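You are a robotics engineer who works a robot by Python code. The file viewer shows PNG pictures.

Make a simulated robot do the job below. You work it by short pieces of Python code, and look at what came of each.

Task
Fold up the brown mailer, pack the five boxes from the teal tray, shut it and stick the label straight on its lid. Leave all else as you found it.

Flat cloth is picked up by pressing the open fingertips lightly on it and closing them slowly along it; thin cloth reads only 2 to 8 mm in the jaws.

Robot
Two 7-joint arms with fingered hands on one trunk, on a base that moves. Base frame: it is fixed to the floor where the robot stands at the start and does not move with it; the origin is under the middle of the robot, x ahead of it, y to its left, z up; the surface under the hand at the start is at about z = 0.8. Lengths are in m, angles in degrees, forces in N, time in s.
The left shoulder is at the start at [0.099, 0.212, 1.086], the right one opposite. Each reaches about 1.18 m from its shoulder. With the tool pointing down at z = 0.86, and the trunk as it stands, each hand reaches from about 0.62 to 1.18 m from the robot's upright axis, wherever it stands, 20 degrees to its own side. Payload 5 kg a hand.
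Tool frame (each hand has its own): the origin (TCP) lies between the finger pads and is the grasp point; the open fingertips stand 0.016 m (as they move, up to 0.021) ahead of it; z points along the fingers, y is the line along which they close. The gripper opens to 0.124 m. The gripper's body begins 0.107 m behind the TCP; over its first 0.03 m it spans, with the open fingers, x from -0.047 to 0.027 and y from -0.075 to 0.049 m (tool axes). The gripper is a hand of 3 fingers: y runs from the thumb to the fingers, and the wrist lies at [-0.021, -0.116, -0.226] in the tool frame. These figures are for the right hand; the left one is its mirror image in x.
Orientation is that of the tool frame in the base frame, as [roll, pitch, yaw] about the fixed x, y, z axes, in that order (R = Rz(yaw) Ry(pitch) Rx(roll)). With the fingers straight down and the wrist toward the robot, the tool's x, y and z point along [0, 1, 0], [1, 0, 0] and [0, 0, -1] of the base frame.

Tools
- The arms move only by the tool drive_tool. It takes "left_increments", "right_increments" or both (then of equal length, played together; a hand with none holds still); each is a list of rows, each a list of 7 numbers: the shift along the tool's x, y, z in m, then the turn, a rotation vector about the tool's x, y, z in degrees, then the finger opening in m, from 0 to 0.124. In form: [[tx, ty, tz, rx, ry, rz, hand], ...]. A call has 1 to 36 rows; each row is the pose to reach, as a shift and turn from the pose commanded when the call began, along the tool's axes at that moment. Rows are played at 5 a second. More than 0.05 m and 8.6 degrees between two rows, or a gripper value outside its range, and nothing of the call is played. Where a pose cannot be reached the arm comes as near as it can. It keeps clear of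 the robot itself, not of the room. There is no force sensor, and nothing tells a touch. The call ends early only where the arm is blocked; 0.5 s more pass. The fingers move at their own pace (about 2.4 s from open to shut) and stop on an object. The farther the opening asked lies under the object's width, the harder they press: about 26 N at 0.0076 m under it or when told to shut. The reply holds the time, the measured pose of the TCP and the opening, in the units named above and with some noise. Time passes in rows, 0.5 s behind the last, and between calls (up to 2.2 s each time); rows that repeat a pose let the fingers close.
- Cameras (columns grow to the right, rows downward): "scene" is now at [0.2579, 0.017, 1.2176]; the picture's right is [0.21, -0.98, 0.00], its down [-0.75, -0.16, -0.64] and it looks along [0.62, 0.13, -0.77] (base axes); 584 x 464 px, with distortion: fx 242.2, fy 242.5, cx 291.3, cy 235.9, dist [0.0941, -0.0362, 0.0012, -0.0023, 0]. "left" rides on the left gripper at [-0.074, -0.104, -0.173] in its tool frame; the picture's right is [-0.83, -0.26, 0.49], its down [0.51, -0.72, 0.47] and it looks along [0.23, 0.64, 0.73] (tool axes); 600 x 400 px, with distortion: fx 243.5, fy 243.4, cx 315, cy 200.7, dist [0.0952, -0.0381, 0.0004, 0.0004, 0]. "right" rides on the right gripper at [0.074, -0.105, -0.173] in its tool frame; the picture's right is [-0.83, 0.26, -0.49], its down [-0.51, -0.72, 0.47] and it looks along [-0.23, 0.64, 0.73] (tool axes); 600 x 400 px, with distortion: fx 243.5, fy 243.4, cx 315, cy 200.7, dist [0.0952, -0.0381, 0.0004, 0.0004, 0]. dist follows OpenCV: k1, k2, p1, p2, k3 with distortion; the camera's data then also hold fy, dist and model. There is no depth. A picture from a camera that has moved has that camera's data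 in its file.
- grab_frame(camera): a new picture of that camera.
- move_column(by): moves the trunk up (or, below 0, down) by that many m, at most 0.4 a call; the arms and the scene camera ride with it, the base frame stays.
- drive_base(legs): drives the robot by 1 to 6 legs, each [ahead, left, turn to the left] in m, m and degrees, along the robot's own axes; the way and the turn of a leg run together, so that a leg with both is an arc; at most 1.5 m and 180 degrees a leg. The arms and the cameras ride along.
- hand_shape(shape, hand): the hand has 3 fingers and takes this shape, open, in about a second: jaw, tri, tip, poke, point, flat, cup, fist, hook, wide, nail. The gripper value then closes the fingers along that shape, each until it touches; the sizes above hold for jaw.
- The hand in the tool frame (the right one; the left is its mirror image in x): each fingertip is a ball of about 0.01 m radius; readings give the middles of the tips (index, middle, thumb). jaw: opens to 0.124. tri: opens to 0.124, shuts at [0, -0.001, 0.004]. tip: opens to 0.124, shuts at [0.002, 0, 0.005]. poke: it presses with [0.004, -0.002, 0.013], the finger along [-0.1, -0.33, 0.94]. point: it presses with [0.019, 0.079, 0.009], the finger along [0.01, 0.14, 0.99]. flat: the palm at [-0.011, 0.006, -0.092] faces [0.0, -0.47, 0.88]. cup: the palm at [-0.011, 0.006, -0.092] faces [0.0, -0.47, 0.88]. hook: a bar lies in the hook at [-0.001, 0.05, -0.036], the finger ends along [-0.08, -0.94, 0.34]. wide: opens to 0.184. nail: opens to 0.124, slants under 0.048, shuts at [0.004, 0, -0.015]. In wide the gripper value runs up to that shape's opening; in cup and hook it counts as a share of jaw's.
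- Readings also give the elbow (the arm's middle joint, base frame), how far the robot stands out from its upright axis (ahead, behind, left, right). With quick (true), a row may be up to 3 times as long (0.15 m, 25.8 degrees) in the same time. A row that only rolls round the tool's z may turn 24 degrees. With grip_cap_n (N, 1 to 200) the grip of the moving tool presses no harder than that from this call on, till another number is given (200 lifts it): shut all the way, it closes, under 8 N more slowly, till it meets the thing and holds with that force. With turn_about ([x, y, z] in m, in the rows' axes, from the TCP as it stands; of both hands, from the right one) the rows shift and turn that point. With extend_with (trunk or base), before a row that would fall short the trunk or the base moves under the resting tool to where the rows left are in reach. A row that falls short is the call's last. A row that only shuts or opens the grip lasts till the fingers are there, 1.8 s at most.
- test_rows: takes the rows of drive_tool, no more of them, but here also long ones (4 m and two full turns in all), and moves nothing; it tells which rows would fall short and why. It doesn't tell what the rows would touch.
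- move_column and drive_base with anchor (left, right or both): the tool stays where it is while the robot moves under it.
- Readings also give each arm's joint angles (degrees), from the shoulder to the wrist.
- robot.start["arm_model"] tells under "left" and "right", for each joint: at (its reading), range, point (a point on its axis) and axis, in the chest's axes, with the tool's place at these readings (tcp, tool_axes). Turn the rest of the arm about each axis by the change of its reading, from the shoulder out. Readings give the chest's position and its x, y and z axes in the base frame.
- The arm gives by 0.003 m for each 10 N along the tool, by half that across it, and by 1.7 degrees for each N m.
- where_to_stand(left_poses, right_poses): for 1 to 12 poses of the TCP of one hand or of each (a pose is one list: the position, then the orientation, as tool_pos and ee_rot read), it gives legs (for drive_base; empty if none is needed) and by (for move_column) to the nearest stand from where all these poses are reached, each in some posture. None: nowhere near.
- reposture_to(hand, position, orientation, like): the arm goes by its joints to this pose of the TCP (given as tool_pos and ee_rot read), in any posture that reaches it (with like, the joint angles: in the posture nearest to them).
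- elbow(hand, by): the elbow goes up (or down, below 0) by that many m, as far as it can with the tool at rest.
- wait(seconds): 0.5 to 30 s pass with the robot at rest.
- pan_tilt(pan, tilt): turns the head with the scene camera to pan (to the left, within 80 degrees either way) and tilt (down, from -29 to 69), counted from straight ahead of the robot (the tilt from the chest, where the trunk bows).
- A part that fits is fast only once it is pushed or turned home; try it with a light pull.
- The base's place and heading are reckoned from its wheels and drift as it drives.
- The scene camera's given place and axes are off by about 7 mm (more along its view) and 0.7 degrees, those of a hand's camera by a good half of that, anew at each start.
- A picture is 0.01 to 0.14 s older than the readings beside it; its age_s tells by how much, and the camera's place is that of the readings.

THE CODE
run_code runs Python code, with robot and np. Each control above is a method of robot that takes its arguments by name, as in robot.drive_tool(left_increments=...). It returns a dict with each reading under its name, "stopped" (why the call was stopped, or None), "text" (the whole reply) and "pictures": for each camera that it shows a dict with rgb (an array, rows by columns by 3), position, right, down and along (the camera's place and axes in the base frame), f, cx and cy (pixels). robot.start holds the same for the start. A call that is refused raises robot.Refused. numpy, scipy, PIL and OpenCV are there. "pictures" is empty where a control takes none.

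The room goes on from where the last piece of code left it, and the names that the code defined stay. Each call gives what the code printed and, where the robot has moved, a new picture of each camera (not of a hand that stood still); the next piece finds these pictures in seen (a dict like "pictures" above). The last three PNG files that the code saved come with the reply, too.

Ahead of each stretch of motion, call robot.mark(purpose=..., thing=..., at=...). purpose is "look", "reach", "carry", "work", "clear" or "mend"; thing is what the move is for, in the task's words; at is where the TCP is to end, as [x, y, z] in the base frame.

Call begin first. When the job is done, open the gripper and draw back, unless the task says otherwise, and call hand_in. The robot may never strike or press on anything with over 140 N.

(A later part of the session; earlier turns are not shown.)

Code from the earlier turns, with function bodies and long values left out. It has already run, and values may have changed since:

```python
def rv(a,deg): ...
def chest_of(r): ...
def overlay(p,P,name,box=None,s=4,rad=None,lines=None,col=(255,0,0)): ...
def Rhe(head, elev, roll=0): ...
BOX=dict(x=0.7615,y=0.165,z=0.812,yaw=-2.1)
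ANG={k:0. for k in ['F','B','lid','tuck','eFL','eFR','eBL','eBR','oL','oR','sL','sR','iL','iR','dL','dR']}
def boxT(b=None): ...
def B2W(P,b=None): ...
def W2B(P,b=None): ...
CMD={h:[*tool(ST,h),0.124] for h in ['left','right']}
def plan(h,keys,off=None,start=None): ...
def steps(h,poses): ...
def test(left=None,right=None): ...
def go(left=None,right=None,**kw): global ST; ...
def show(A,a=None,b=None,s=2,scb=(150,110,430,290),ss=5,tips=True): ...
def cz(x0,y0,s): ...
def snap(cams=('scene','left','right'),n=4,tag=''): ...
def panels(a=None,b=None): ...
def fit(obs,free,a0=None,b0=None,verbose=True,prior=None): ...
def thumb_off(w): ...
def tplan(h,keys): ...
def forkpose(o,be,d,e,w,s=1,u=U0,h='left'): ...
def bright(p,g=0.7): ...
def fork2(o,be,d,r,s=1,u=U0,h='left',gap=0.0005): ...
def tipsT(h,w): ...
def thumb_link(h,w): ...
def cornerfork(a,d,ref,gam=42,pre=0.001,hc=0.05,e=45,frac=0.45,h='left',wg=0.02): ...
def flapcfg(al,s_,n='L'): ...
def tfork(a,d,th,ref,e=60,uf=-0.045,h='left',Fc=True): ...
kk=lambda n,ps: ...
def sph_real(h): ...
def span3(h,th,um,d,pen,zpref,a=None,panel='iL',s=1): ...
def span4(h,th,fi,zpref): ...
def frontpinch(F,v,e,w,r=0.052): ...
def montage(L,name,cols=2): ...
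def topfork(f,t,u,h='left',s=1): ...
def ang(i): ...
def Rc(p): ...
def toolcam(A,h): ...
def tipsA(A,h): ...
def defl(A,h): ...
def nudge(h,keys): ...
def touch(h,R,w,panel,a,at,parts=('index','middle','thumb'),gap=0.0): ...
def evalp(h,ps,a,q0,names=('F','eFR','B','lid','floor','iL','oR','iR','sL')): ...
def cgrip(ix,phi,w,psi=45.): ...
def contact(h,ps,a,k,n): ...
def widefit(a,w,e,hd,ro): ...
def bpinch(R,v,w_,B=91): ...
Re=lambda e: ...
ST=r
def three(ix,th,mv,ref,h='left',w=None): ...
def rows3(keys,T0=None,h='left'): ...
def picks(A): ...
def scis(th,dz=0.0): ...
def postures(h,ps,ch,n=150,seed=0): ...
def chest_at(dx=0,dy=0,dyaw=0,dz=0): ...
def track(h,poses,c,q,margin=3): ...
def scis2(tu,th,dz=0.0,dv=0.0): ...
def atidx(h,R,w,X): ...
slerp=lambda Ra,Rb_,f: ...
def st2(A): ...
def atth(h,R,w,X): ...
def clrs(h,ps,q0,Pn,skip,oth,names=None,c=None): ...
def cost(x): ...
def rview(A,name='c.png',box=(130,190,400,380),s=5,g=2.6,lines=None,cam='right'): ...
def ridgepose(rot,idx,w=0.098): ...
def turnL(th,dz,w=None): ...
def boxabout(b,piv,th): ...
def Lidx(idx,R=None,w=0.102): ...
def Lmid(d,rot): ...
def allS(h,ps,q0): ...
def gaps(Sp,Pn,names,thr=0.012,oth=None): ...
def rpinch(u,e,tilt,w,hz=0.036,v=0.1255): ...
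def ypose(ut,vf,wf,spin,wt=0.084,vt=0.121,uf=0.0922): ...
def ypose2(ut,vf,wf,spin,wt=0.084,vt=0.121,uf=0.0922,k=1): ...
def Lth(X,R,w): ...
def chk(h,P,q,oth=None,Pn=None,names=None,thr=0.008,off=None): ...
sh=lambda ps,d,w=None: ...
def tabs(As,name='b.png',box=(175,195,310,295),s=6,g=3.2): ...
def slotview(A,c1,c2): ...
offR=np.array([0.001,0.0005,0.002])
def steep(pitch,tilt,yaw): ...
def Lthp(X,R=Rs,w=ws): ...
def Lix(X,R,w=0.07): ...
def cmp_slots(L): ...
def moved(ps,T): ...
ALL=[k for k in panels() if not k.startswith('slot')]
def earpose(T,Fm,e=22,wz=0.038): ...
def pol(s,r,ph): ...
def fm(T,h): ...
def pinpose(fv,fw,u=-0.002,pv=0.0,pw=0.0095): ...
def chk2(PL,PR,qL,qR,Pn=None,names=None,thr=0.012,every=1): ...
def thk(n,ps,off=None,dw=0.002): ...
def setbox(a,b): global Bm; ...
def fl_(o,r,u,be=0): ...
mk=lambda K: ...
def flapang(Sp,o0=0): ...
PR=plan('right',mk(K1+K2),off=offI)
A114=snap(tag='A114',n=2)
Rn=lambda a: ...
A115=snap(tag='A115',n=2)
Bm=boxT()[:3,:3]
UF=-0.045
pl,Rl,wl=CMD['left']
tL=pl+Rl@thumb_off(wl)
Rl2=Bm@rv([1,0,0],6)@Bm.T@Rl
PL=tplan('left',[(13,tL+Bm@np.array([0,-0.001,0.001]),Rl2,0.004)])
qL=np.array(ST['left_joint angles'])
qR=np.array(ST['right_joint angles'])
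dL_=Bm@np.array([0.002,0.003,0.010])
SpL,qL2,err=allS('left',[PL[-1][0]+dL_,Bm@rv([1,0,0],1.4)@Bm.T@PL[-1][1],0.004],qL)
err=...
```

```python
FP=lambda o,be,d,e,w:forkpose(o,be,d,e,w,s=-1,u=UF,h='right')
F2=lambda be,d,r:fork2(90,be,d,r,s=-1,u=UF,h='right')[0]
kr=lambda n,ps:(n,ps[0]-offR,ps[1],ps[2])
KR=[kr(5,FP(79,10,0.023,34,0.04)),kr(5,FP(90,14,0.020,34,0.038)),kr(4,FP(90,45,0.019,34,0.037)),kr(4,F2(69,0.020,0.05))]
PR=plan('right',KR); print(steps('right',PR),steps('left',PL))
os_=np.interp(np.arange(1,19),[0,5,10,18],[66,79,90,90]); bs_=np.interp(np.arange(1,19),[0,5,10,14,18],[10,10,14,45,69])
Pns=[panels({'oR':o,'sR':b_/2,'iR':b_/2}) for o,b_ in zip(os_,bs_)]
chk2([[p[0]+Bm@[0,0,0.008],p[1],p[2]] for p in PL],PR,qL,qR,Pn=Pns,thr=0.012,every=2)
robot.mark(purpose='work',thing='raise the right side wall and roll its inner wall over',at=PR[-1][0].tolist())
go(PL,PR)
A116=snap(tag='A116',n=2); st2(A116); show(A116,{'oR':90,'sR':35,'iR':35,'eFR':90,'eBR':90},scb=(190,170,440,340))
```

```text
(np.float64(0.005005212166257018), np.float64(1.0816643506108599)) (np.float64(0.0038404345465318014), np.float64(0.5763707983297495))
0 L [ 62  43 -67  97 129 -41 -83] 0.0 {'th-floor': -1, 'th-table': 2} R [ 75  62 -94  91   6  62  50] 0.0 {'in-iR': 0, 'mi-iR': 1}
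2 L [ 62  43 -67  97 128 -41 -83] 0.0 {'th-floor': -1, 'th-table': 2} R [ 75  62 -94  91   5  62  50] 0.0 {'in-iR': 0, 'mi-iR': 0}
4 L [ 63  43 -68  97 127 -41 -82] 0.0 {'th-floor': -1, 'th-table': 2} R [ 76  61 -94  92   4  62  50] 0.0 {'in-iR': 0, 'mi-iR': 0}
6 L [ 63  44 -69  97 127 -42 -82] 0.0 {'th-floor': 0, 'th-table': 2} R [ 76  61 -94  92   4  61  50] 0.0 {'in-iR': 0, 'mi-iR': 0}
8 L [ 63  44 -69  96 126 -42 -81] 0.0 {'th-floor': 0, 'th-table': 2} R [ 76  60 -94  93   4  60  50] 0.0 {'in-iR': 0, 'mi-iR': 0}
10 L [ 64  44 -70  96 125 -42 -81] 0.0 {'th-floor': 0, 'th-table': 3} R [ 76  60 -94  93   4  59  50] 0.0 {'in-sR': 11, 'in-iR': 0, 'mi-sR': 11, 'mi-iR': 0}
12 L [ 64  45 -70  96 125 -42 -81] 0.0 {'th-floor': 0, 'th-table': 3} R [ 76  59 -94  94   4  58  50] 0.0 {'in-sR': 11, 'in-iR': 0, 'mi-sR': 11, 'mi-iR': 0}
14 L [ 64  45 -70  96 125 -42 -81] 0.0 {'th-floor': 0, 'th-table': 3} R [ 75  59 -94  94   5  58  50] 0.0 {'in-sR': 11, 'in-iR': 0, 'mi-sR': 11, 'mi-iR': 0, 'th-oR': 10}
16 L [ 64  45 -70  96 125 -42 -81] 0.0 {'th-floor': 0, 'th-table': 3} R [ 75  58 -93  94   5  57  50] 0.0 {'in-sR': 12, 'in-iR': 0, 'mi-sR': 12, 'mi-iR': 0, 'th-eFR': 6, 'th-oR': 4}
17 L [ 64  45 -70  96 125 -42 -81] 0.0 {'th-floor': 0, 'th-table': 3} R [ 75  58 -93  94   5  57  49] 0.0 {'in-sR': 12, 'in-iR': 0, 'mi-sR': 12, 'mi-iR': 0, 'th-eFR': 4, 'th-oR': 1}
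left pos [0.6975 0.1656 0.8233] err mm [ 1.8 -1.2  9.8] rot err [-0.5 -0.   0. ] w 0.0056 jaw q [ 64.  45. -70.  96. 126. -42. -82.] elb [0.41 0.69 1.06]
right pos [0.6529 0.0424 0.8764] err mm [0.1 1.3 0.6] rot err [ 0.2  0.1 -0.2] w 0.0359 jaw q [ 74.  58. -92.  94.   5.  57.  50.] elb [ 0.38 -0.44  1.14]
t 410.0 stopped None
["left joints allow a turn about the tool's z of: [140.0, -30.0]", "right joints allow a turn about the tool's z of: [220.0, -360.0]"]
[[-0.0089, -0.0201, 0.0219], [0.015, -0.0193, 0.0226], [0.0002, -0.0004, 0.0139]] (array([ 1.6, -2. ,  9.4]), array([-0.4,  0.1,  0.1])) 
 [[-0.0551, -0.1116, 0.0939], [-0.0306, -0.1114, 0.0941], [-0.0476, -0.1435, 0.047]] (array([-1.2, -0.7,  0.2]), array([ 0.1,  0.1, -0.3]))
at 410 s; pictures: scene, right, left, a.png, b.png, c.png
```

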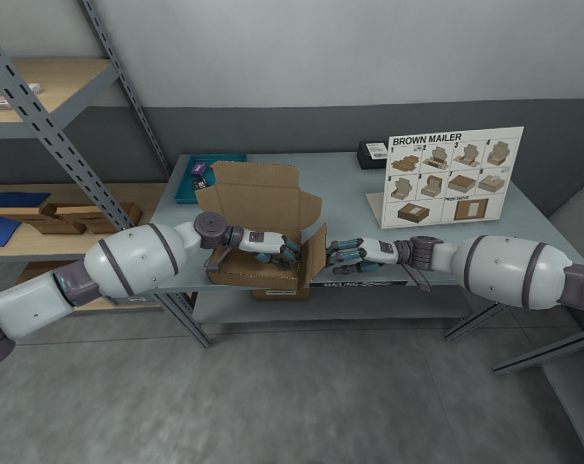

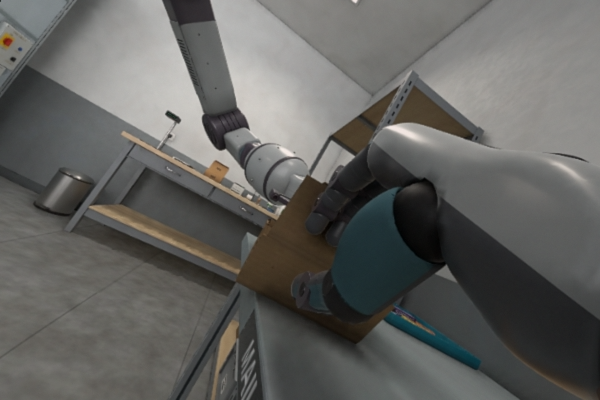

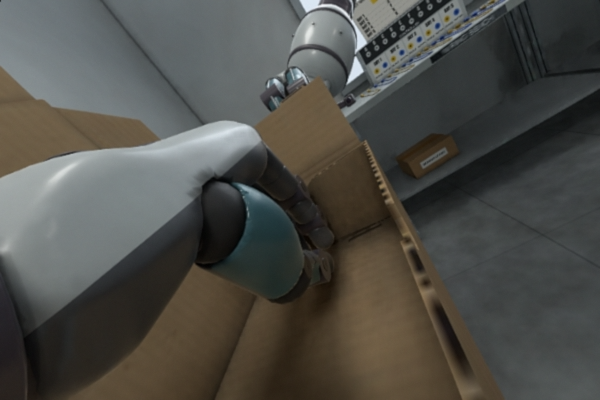

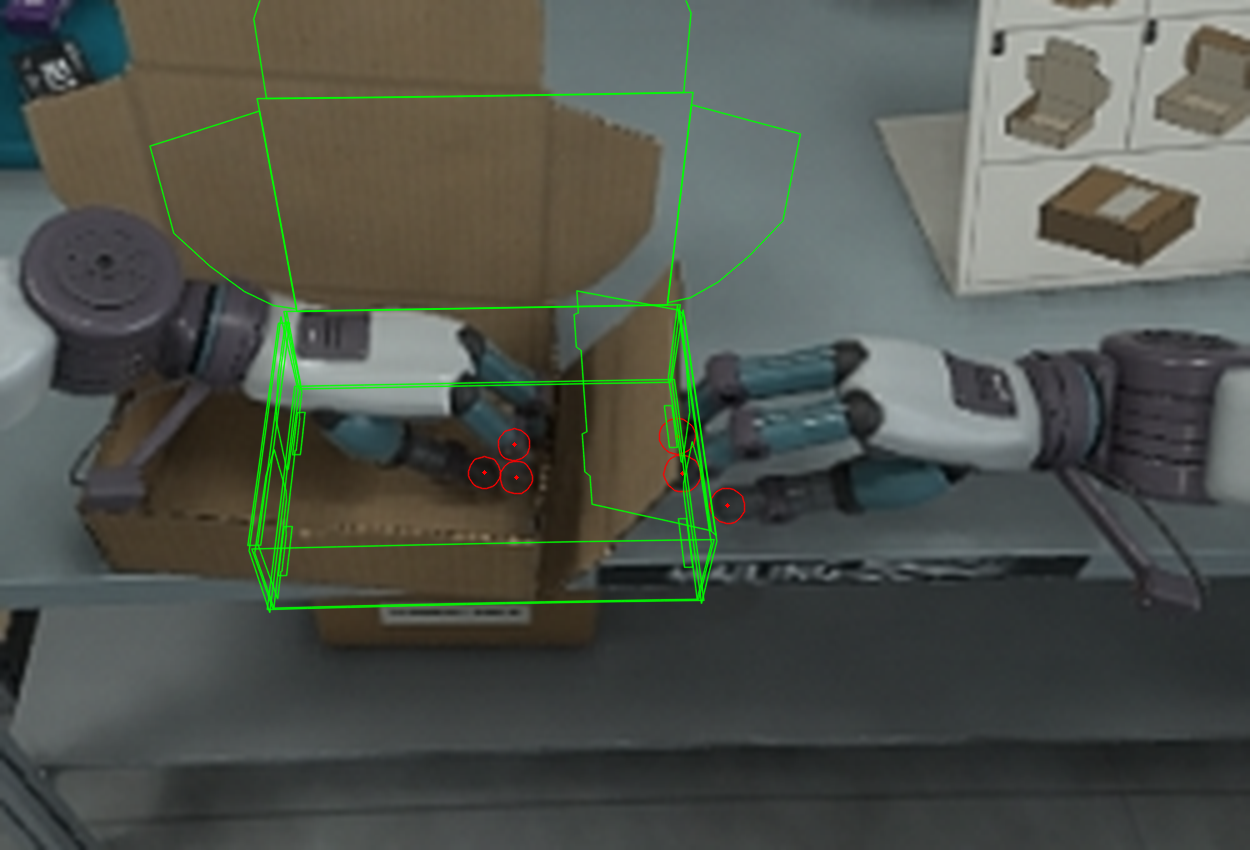

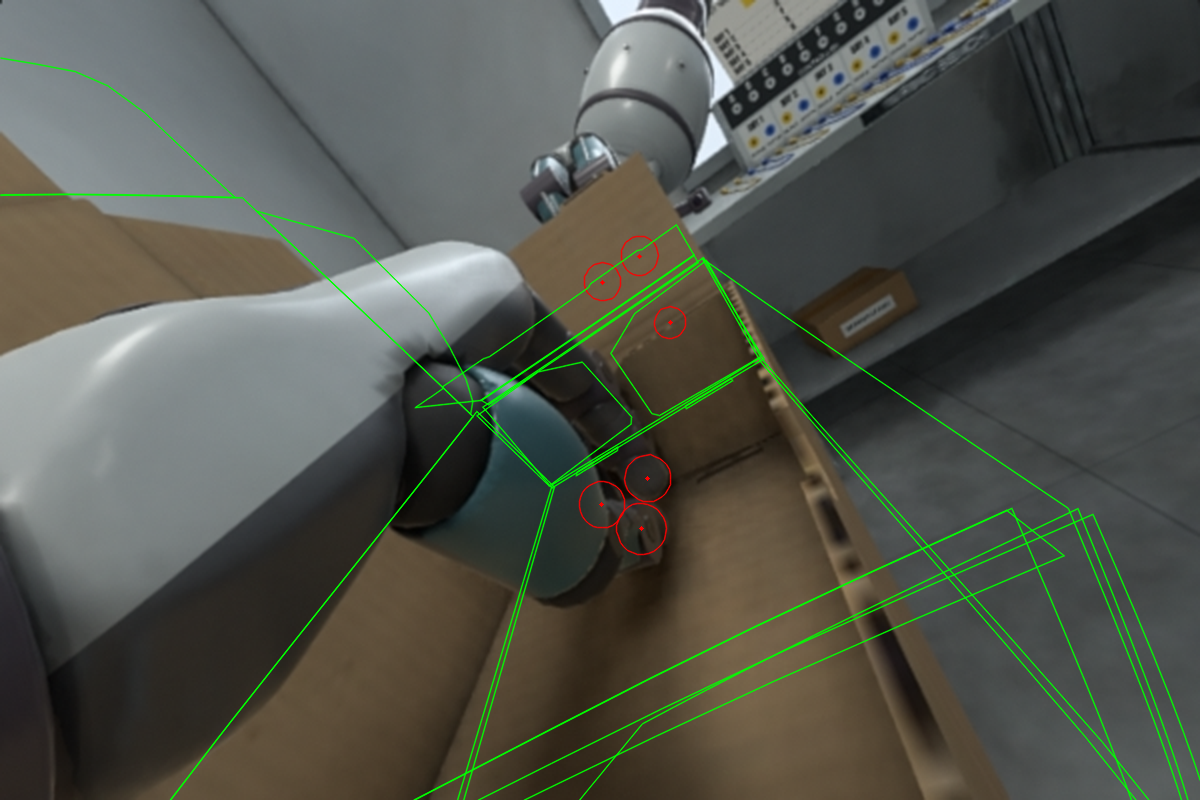

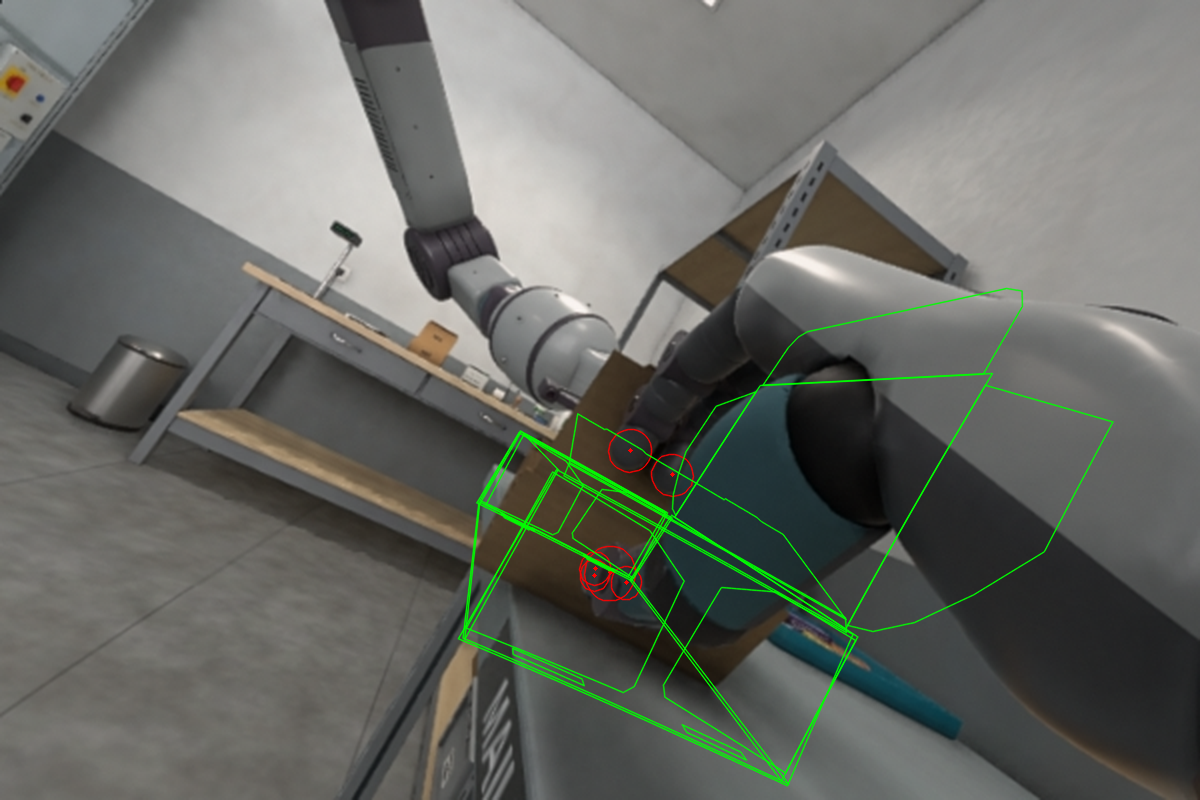

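```python
overlay(bright(A116['scene'],0.8),None,'a.png',(180,150,380,310),8); overlay(bright(A116['left'],0.6),None,'b.png',(200,50,520,400),4); overlay(bright(A116['right'],0.5),None,'c.png',(200,150,450,400),5)
```

```text
at 410 s; pictures: a.png, b.png, c.png
```

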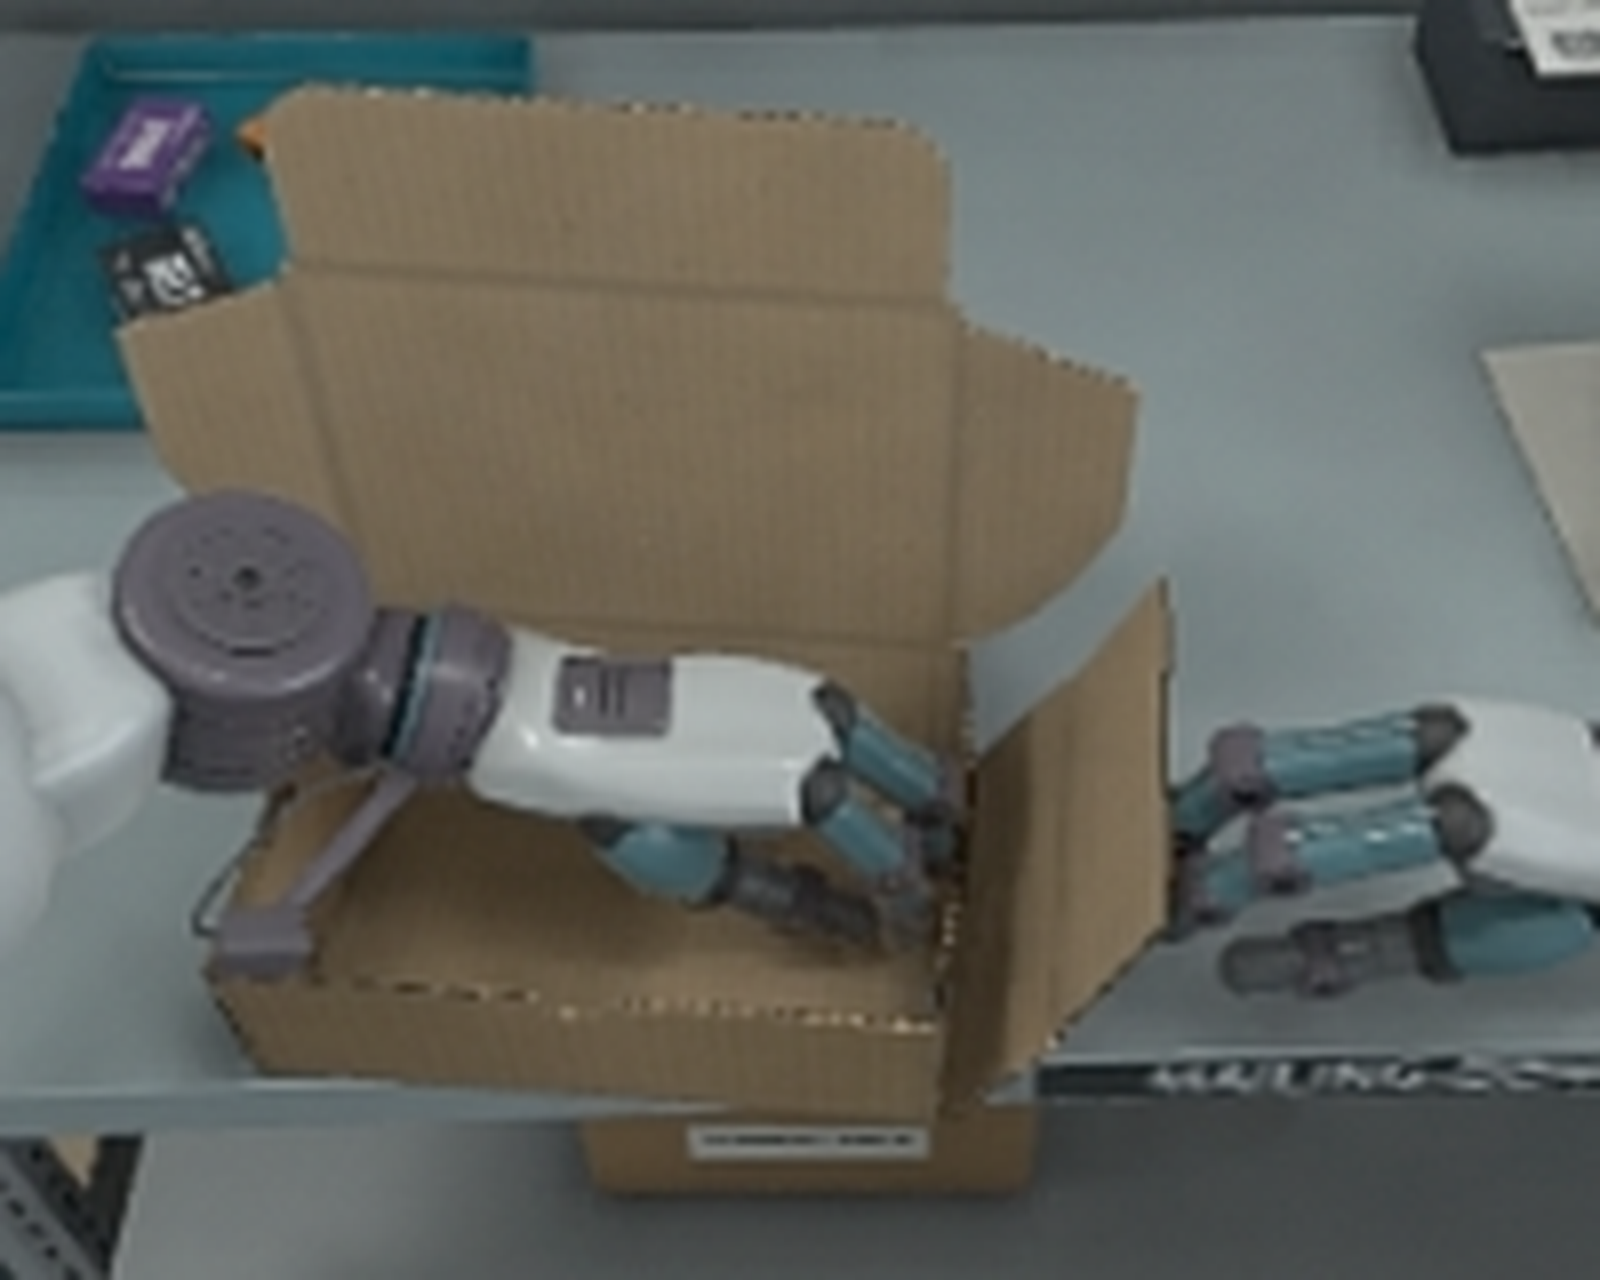

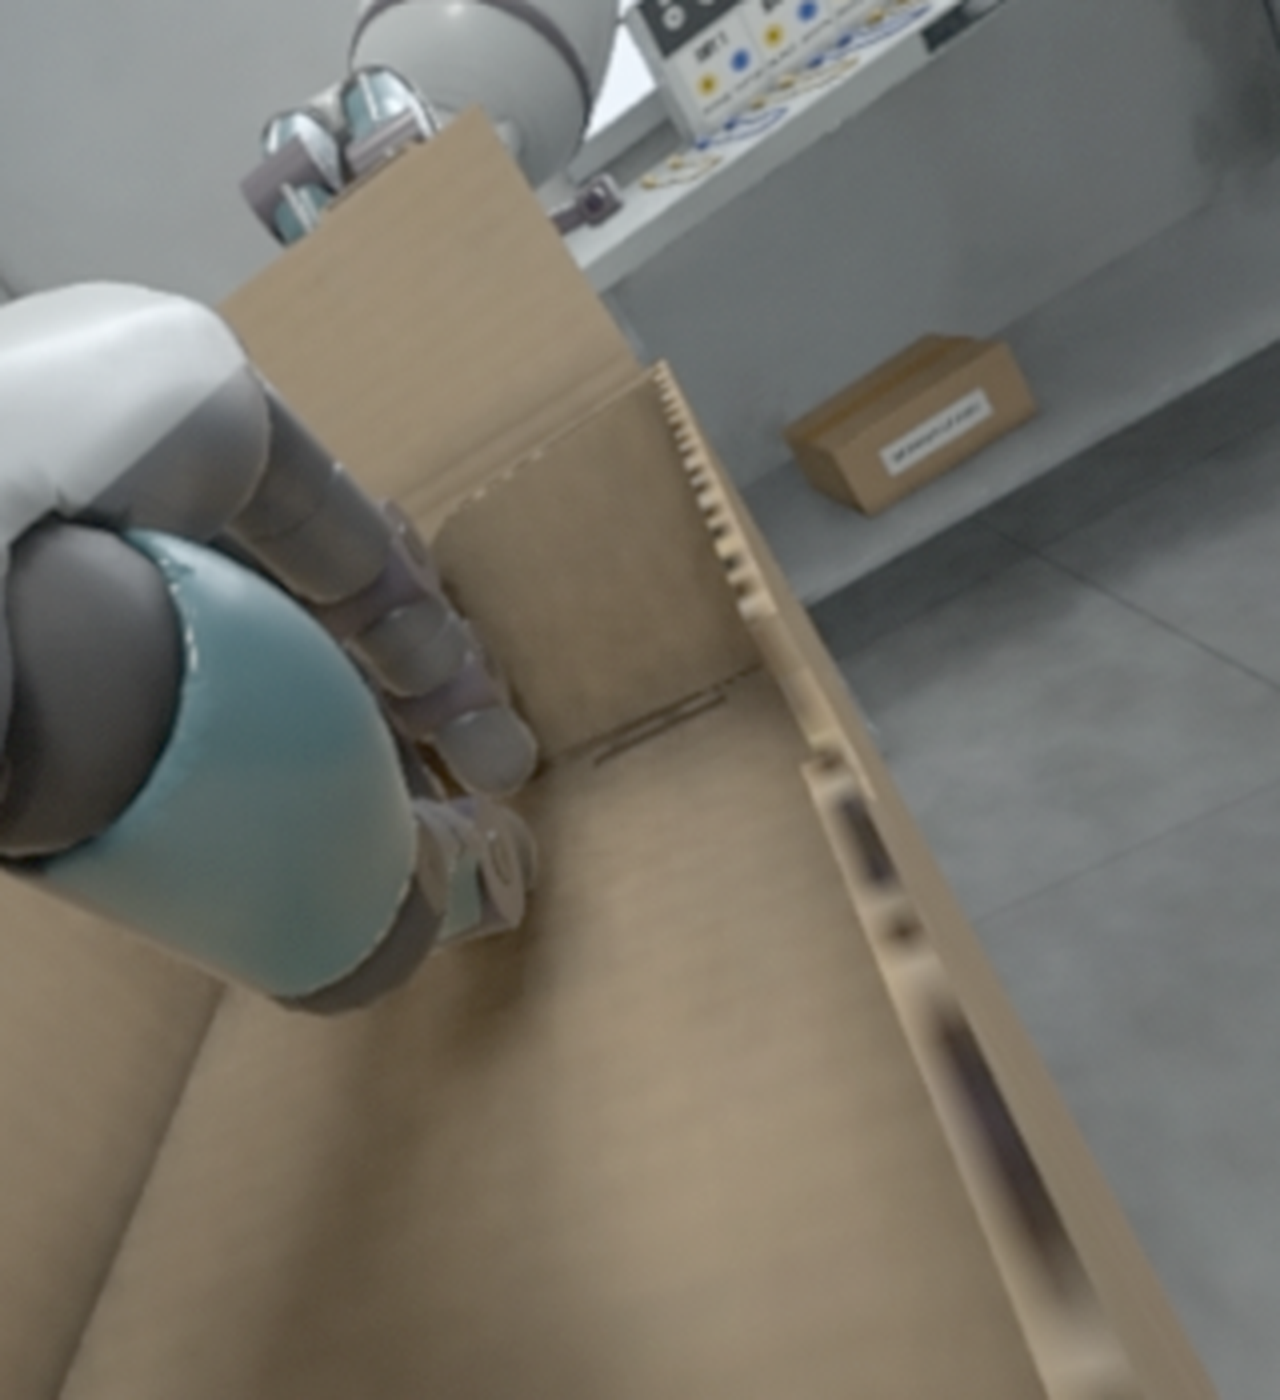

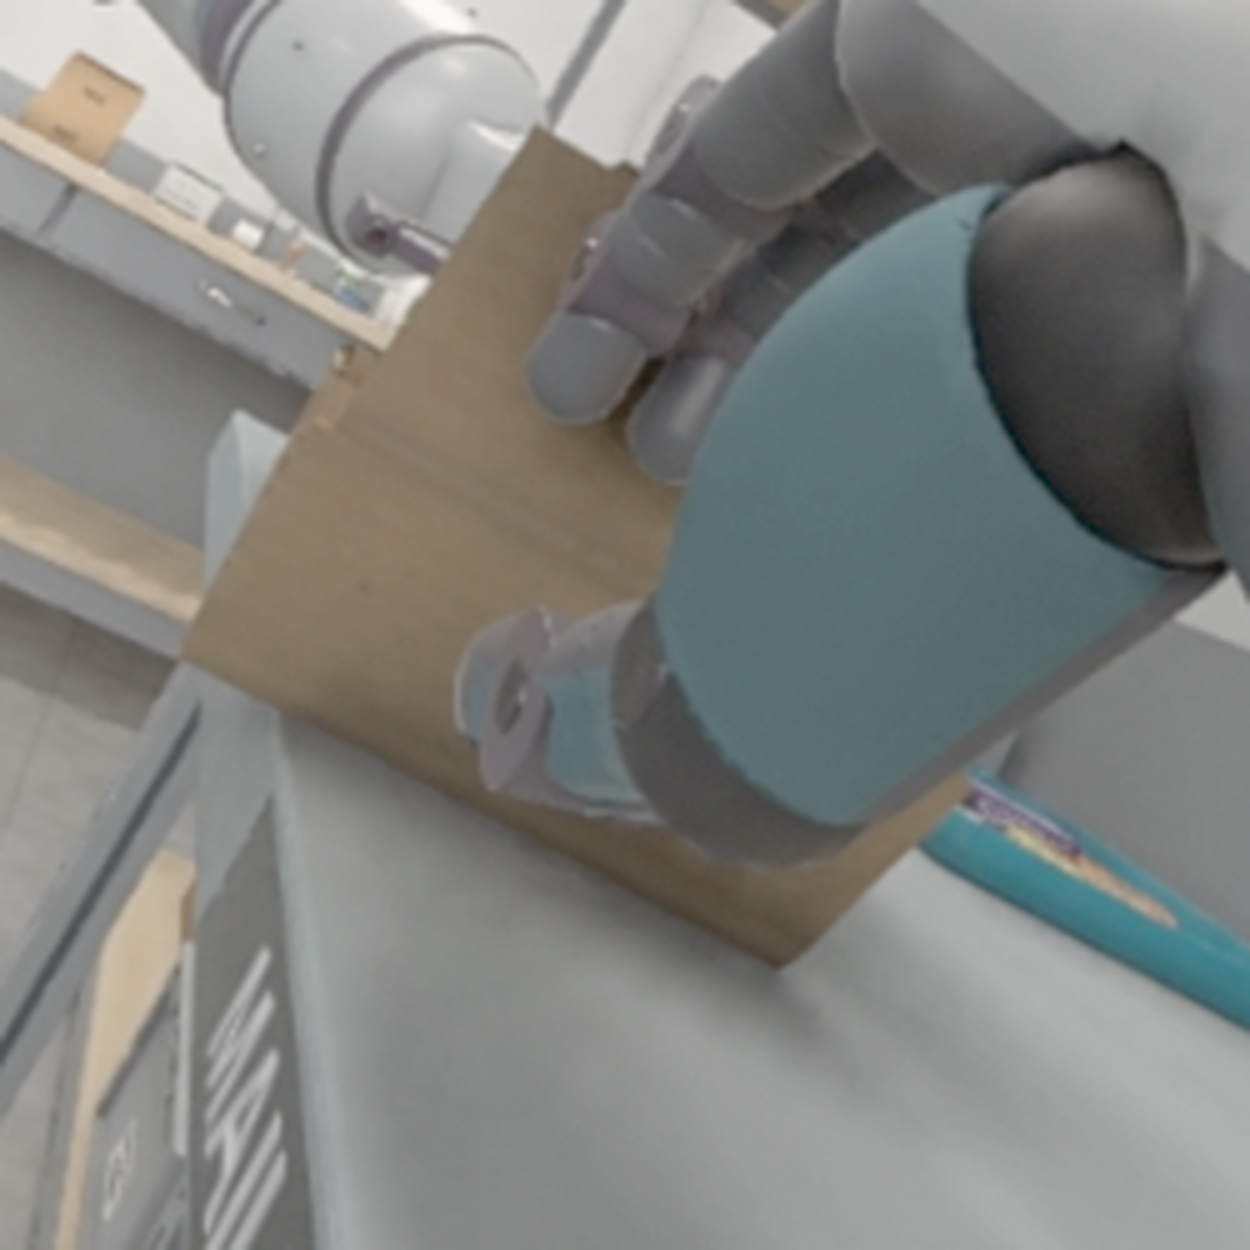

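```python
S=A116['scene']; Lc=A116['left']; Rr=A116['right']; c8=cz(180,150,8); c4l=cz(200,50,4); c5r=cz(200,150,5)
obs=[(S,'lid',(0.315,0.113),c8(292,266)),(S,'lid',(0.315,-0.113),c8(948,306)),(S,'dL',(0.286,0.181),c8(116,328)),(S,'dR',(0.286,-0.181),c8(1140,392)),(S,'F',(-0.1548,-0.1262),c8(937,1026)),(S,'F',(-0.0818,0.1262),c8(266,1072)),(S,'F',(-0.0818,-0.1262),c8(935,1118)),(S,'iR',(0.0757,-0.2793),c8(1165,574)),(S,'iR',(-0.0757,-0.2793),c8(1172,930)),(S,'B',(0.1548,-0.1262),c8(962,648)),
(Lc,'floor',(-0.06,-0.1225),c4l(726,699)),(Lc,'floor',(-0.0265,-0.1225),c4l(596,763)),(Lc,'F',(-0.1548,-0.1262),c4l(660,366)),(Lc,'iR',(-0.0757,-0.2793),c4l(478,103)),
(Rr,'oR',(-0.083,-0.129,-0.0028),c5r(183,657)),(Rr,'oR',(0.083,-0.129,-0.0028),c5r(781,969)),(Rr,'iR',(-0.0757,-0.2793),c5r(538,125)),(Rr,'oR',(-0.083,-0.202,-0.0028),c5r(300,432))]
a,b=fit(obs,['x','y','yaw','B','F','oR','sR','dL'],a0={'oR':52,'sR':3,'iR':3},b0={'x':0.71,'y':0.27,'z':0.8027,'yaw':-5})
setbox(a,b); st2(A116); show(A116,scb=(170,150,420,320))
```

```text
{'x': (np.float64(0.711), np.float64(1.1)), 'y': (np.float64(0.2593), np.float64(0.8)), 'yaw': (np.float64(-5.3746), np.float64(0.4)), 'B': (np.float64(84.5), np.float64(0.8)), 'F': (np.float64(88.5), np.float64(0.8)), 'oR': (np.float64(58.0), np.float64(1.4)), 'sR': (np.float64(8.3), np.float64(3.7)), 'dL': (np.float64(1.1), np.float64(4.9))}
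res [0.3 0.1 0.3 0.5 0.6 0.6 0.4 0.9 2.  1.2 2.3 1.9 0.7 1.8 1.2 1.1 1.2 3.2]
[[-0.0123, -0.1089, 0.0219], [0.0114, -0.1056, 0.0226], [-0.0054, -0.0883, 0.0139]] (array([ 1.8, -1.9,  9.4]), array([-0.4,  0.1,  0.1])) 
 [[-0.0486, -0.2048, 0.0939], [-0.0243, -0.202, 0.0941], [-0.0378, -0.2357, 0.047]] (array([-1.2, -0.8,  0.2]), array([ 0.1,  0.1, -0.3]))
at 410 s; pictures: a.png, b.png, c.png
```

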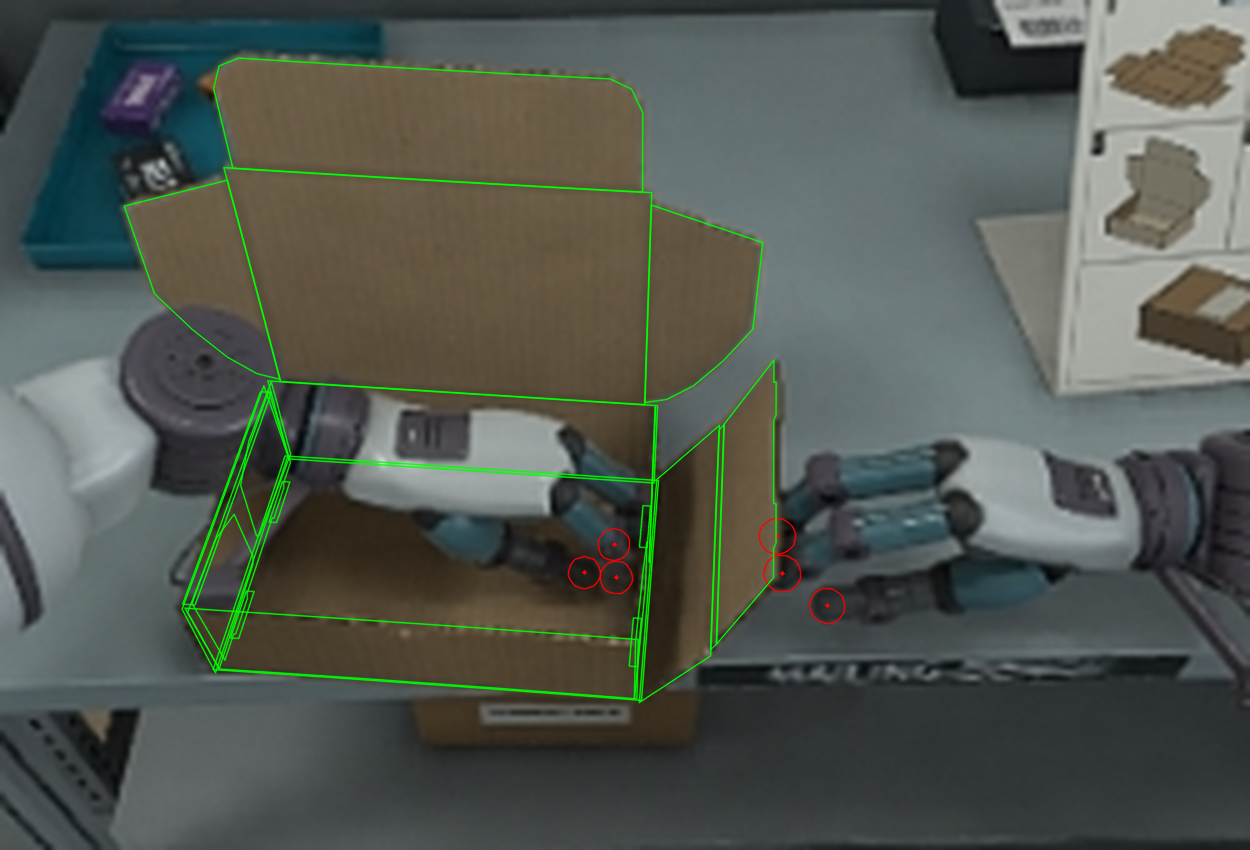

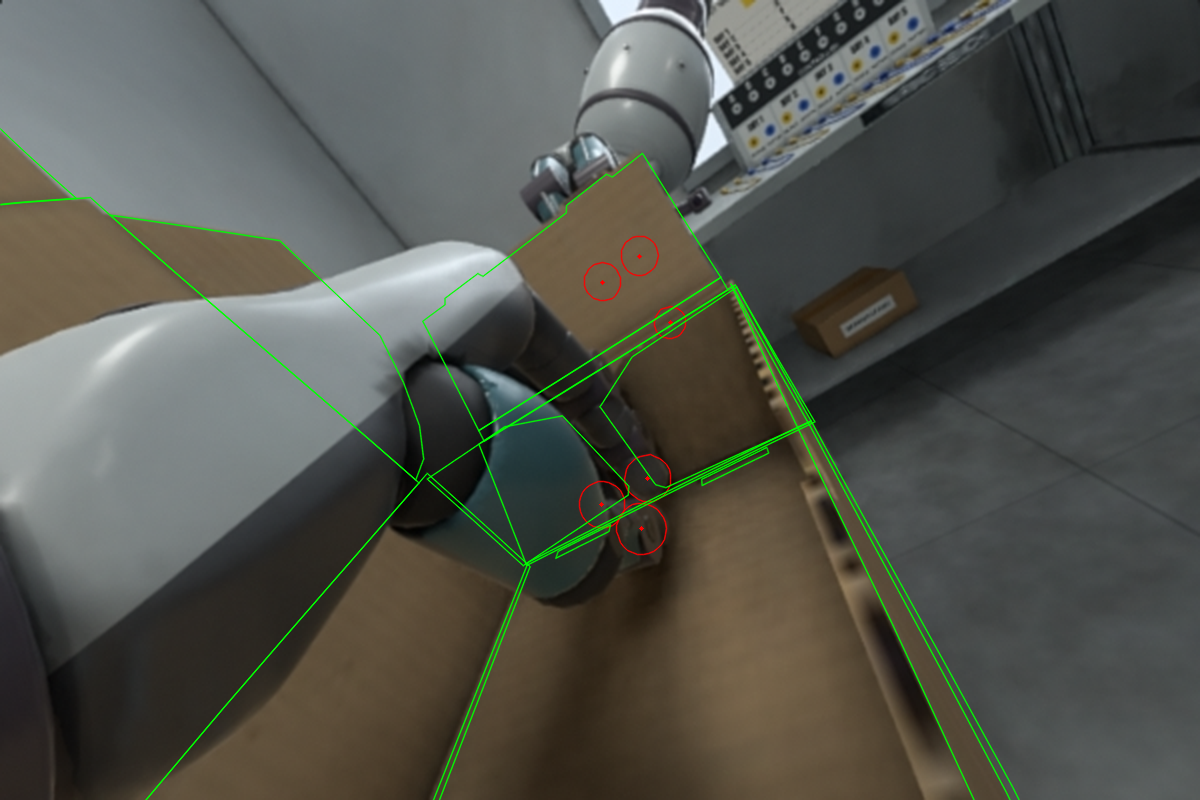

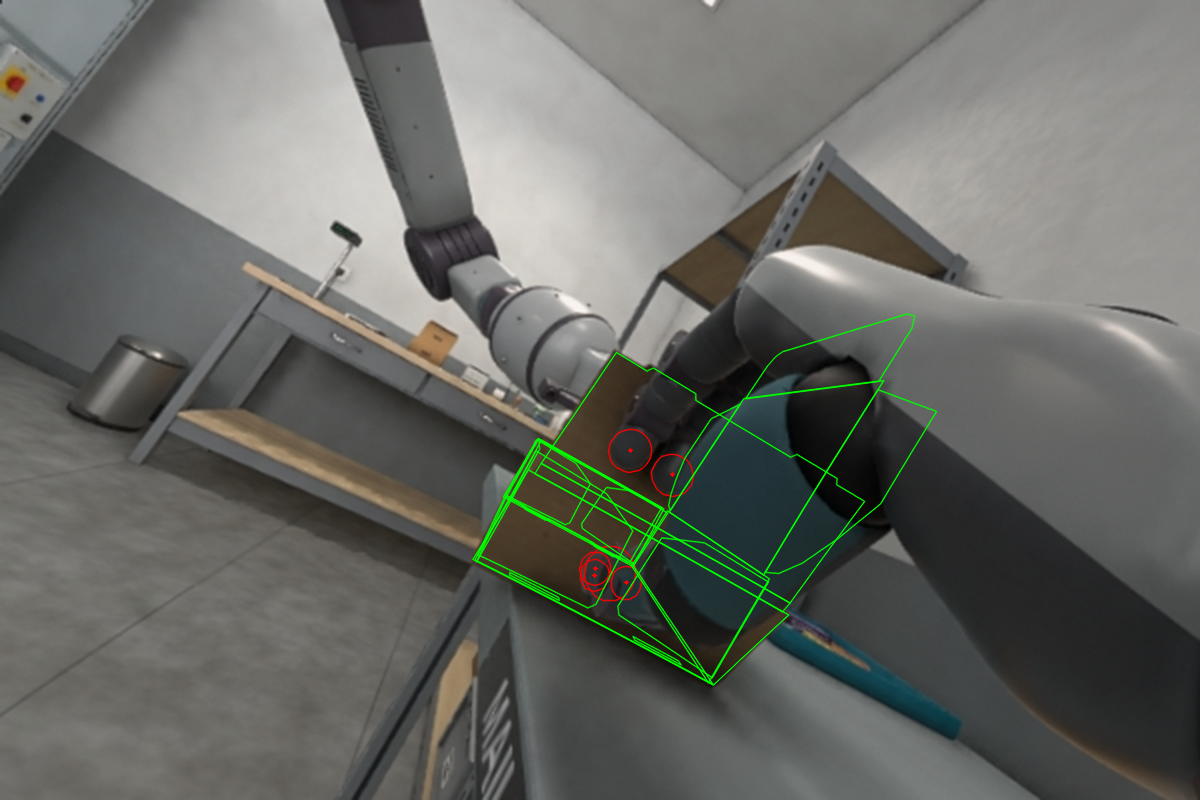

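```python
ANG.update(sR=5,iR=4,eFR=88,eBR=87)
pl,Rl,wl=CMD['left']; c0=W2B(pl); print(c0)
Rg=Rhe(-92,68,0)
KL=[(4,B2W(c0+[0,0.012,0.035]),Rl,0.008),(5,B2W((-0.018,0.0,0.095)),slerp(Rl,Rg,0.4),0.035),(5,B2W((-0.034,0.115,0.112)),Rg,0.06),(5,B2W((-0.036,0.135,0.055)),Rg,0.06)]
PL=plan('left',KL); print(steps('left',PL))
qL=np.array(ST['left_joint angles']); qR=np.array(ST['right_joint angles']); ch=chest_of(ST)
q=chk('left',PL,qL,names=ALL,thr=0.014); test(PL,None)
```

```text
[-0.0066 -0.0935  0.0108]
(np.float64(0.028521583863232034), np.float64(1.3576542781344623))
[ 64.  45. -70.  96. 125. -42. -81.] 0.0 [[-0.015, -0.106, 0.023], [0.01, -0.104, 0.023], [-0.008, -0.084, 0.011]] {'in-floor': 13, 'in-eFR': 8, 'mi-floor': 13, 'mi-eFR': 13, 'mi-eBR': 6, 'th-floor': 0, 'wr-oL': 7, 'wr-sL': 7, 'wr-iL': 8, 'th-table': 3}
[ 65.  45. -70.  97. 125. -42. -80.] 0.0 [[-0.014, -0.104, 0.032], [0.01, -0.102, 0.032], [-0.008, -0.081, 0.019]] {'in-eFR': 10, 'mi-eBR': 9, 'th-floor': 9, 'th-table': 11}
[ 65.  46. -70.  98. 126. -42. -80.] 0.0 [[-0.015, -0.101, 0.041], [0.01, -0.099, 0.041], [-0.008, -0.077, 0.028]] {'mi-eBR': 14}
[ 66.  47. -70.  99. 126. -42. -79.] 0.0 [[-0.015, -0.097, 0.05], [0.009, -0.095, 0.05], [-0.008, -0.071, 0.036]] {}
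[ 66.  48. -70.  99. 126. -43. -78.] 0.0 [[-0.016, -0.089, 0.061], [0.008, -0.088, 0.061], [-0.009, -0.061, 0.046]] {}
[ 67.  50. -69. 101. 126. -44. -78.] 0.0 [[-0.018, -0.077, 0.074], [0.007, -0.075, 0.074], [-0.012, -0.044, 0.056]] {}
[ 67.  52. -69. 102. 127. -45. -77.] 0.0 [[-0.02, -0.062, 0.086], [0.004, -0.06, 0.086], [-0.014, -0.023, 0.066]] {}
[ 68.  54. -69. 102. 127. -46. -77.] 0.0 [[-0.023, -0.044, 0.097], [0.001, -0.043, 0.097], [-0.018, 0.0, 0.074]] {}
[ 69.  56. -68. 103. 127. -48. -77.] 0.0 [[-0.026, -0.027, 0.105], [-0.001, -0.026, 0.105], [-0.021, 0.023, 0.08]] {}
[ 69.  57. -68. 103. 128. -50. -78.] 0.0 [[-0.029, -0.007, 0.11], [-0.004, -0.005, 0.11], [-0.024, 0.049, 0.084]] {}
[ 69.  60. -67. 103. 129. -52. -78.] 0.0 [[-0.033, 0.018, 0.116], [-0.008, 0.019, 0.116], [-0.028, 0.08, 0.088]] {}
[ 69.  62. -67. 102. 129. -54. -79.] 0.0 [[-0.036, 0.043, 0.12], [-0.012, 0.044, 0.12], [-0.032, 0.111, 0.092]] {'th-sL': 11, 'th-iL': 11}
[ 70.  63. -67. 102. 130. -56. -80.] 0.0 [[-0.04, 0.063, 0.123], [-0.015, 0.065, 0.123], [-0.035, 0.136, 0.094]] {'th-oL': 12, 'th-sL': 12}
[ 69.  64. -66. 101. 130. -57. -81.] 0.0 [[-0.041, 0.076, 0.124], [-0.017, 0.077, 0.124], [-0.037, 0.151, 0.095]] {}
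[ 69.  65. -66. 101. 131. -57. -82.] 0.0 [[-0.042, 0.082, 0.121], [-0.017, 0.084, 0.121], [-0.038, 0.157, 0.092]] {}
[ 69.  65. -66. 100. 131. -57. -83.] 0.0 [[-0.042, 0.088, 0.113], [-0.018, 0.089, 0.113], [-0.038, 0.163, 0.084]] {}
[ 68.  64. -66.  99. 131. -57. -85.] 0.0 [[-0.043, 0.092, 0.101], [-0.018, 0.093, 0.1], [-0.039, 0.167, 0.071]] {}
[ 67.  64. -66.  98. 131. -57. -86.] 0.0 [[-0.043, 0.095, 0.085], [-0.019, 0.096, 0.085], [-0.039, 0.17, 0.056]] {}
[ 66.  63. -67.  96. 131. -57. -88.] 0.0 [[-0.043, 0.096, 0.067], [-0.019, 0.097, 0.067], [-0.039, 0.171, 0.038]] {'mi-iL': 14}
left 19 rows, max step [0.029 1.358]
every row is in reach
left fingertips at the last pose, as now bent (base frame): [[0.679, 0.385, 0.859], [0.703, 0.385, 0.859], [0.689, 0.406, 0.853]]
at 410 s; pictures: scene
```

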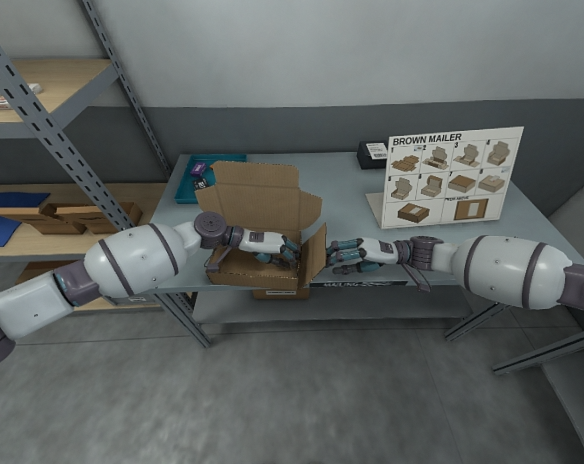

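```python
robot.mark(purpose='mend',thing='brown mailer slid: take hold of its left wall',at=PL[-1][0].tolist())
go(left=PL[:15])
A117=snap(tag='A117',n=2); st2(A117); show(A117,scb=(170,150,420,320))
```

```text
left pos [0.6903 0.3824 0.9113] err mm [ 2.4 -1.  -0.5] rot err [-0.2  0.2  0.1] w 0.0573 jaw q [ 70.  64. -66. 101. 131. -57. -82.] elb [0.34 0.79 1.17]
right pos [0.6543 0.0437 0.8771] err mm [1.5 2.6 1.3] rot err [ 0.2  0.1 -0.3] w 0.0359 jaw q [ 74.  58. -92.  94.   5.  57.  50.] elb [ 0.38 -0.44  1.14]
t 413.5 stopped None
["left joints allow a turn about the tool's z of: [130.0, -40.0]"]
[[-0.039, 0.0819, 0.1197], [-0.0147, 0.0837, 0.1197], [-0.035, 0.156, 0.0909]] (array([ 1.8, -1.5,  0.6]), array([-0.2,  0.2,  0.2])) 
 [[-0.0472, -0.2039, 0.0937], [-0.0228, -0.2011, 0.0937], [-0.0364, -0.2348, 0.0467]] (array([ 0.3,  0.1, -0.1]), array([ 0.1,  0.3, -0.1]))
at 414 s; pictures: scene, left, a.png, b.png, c.png
```

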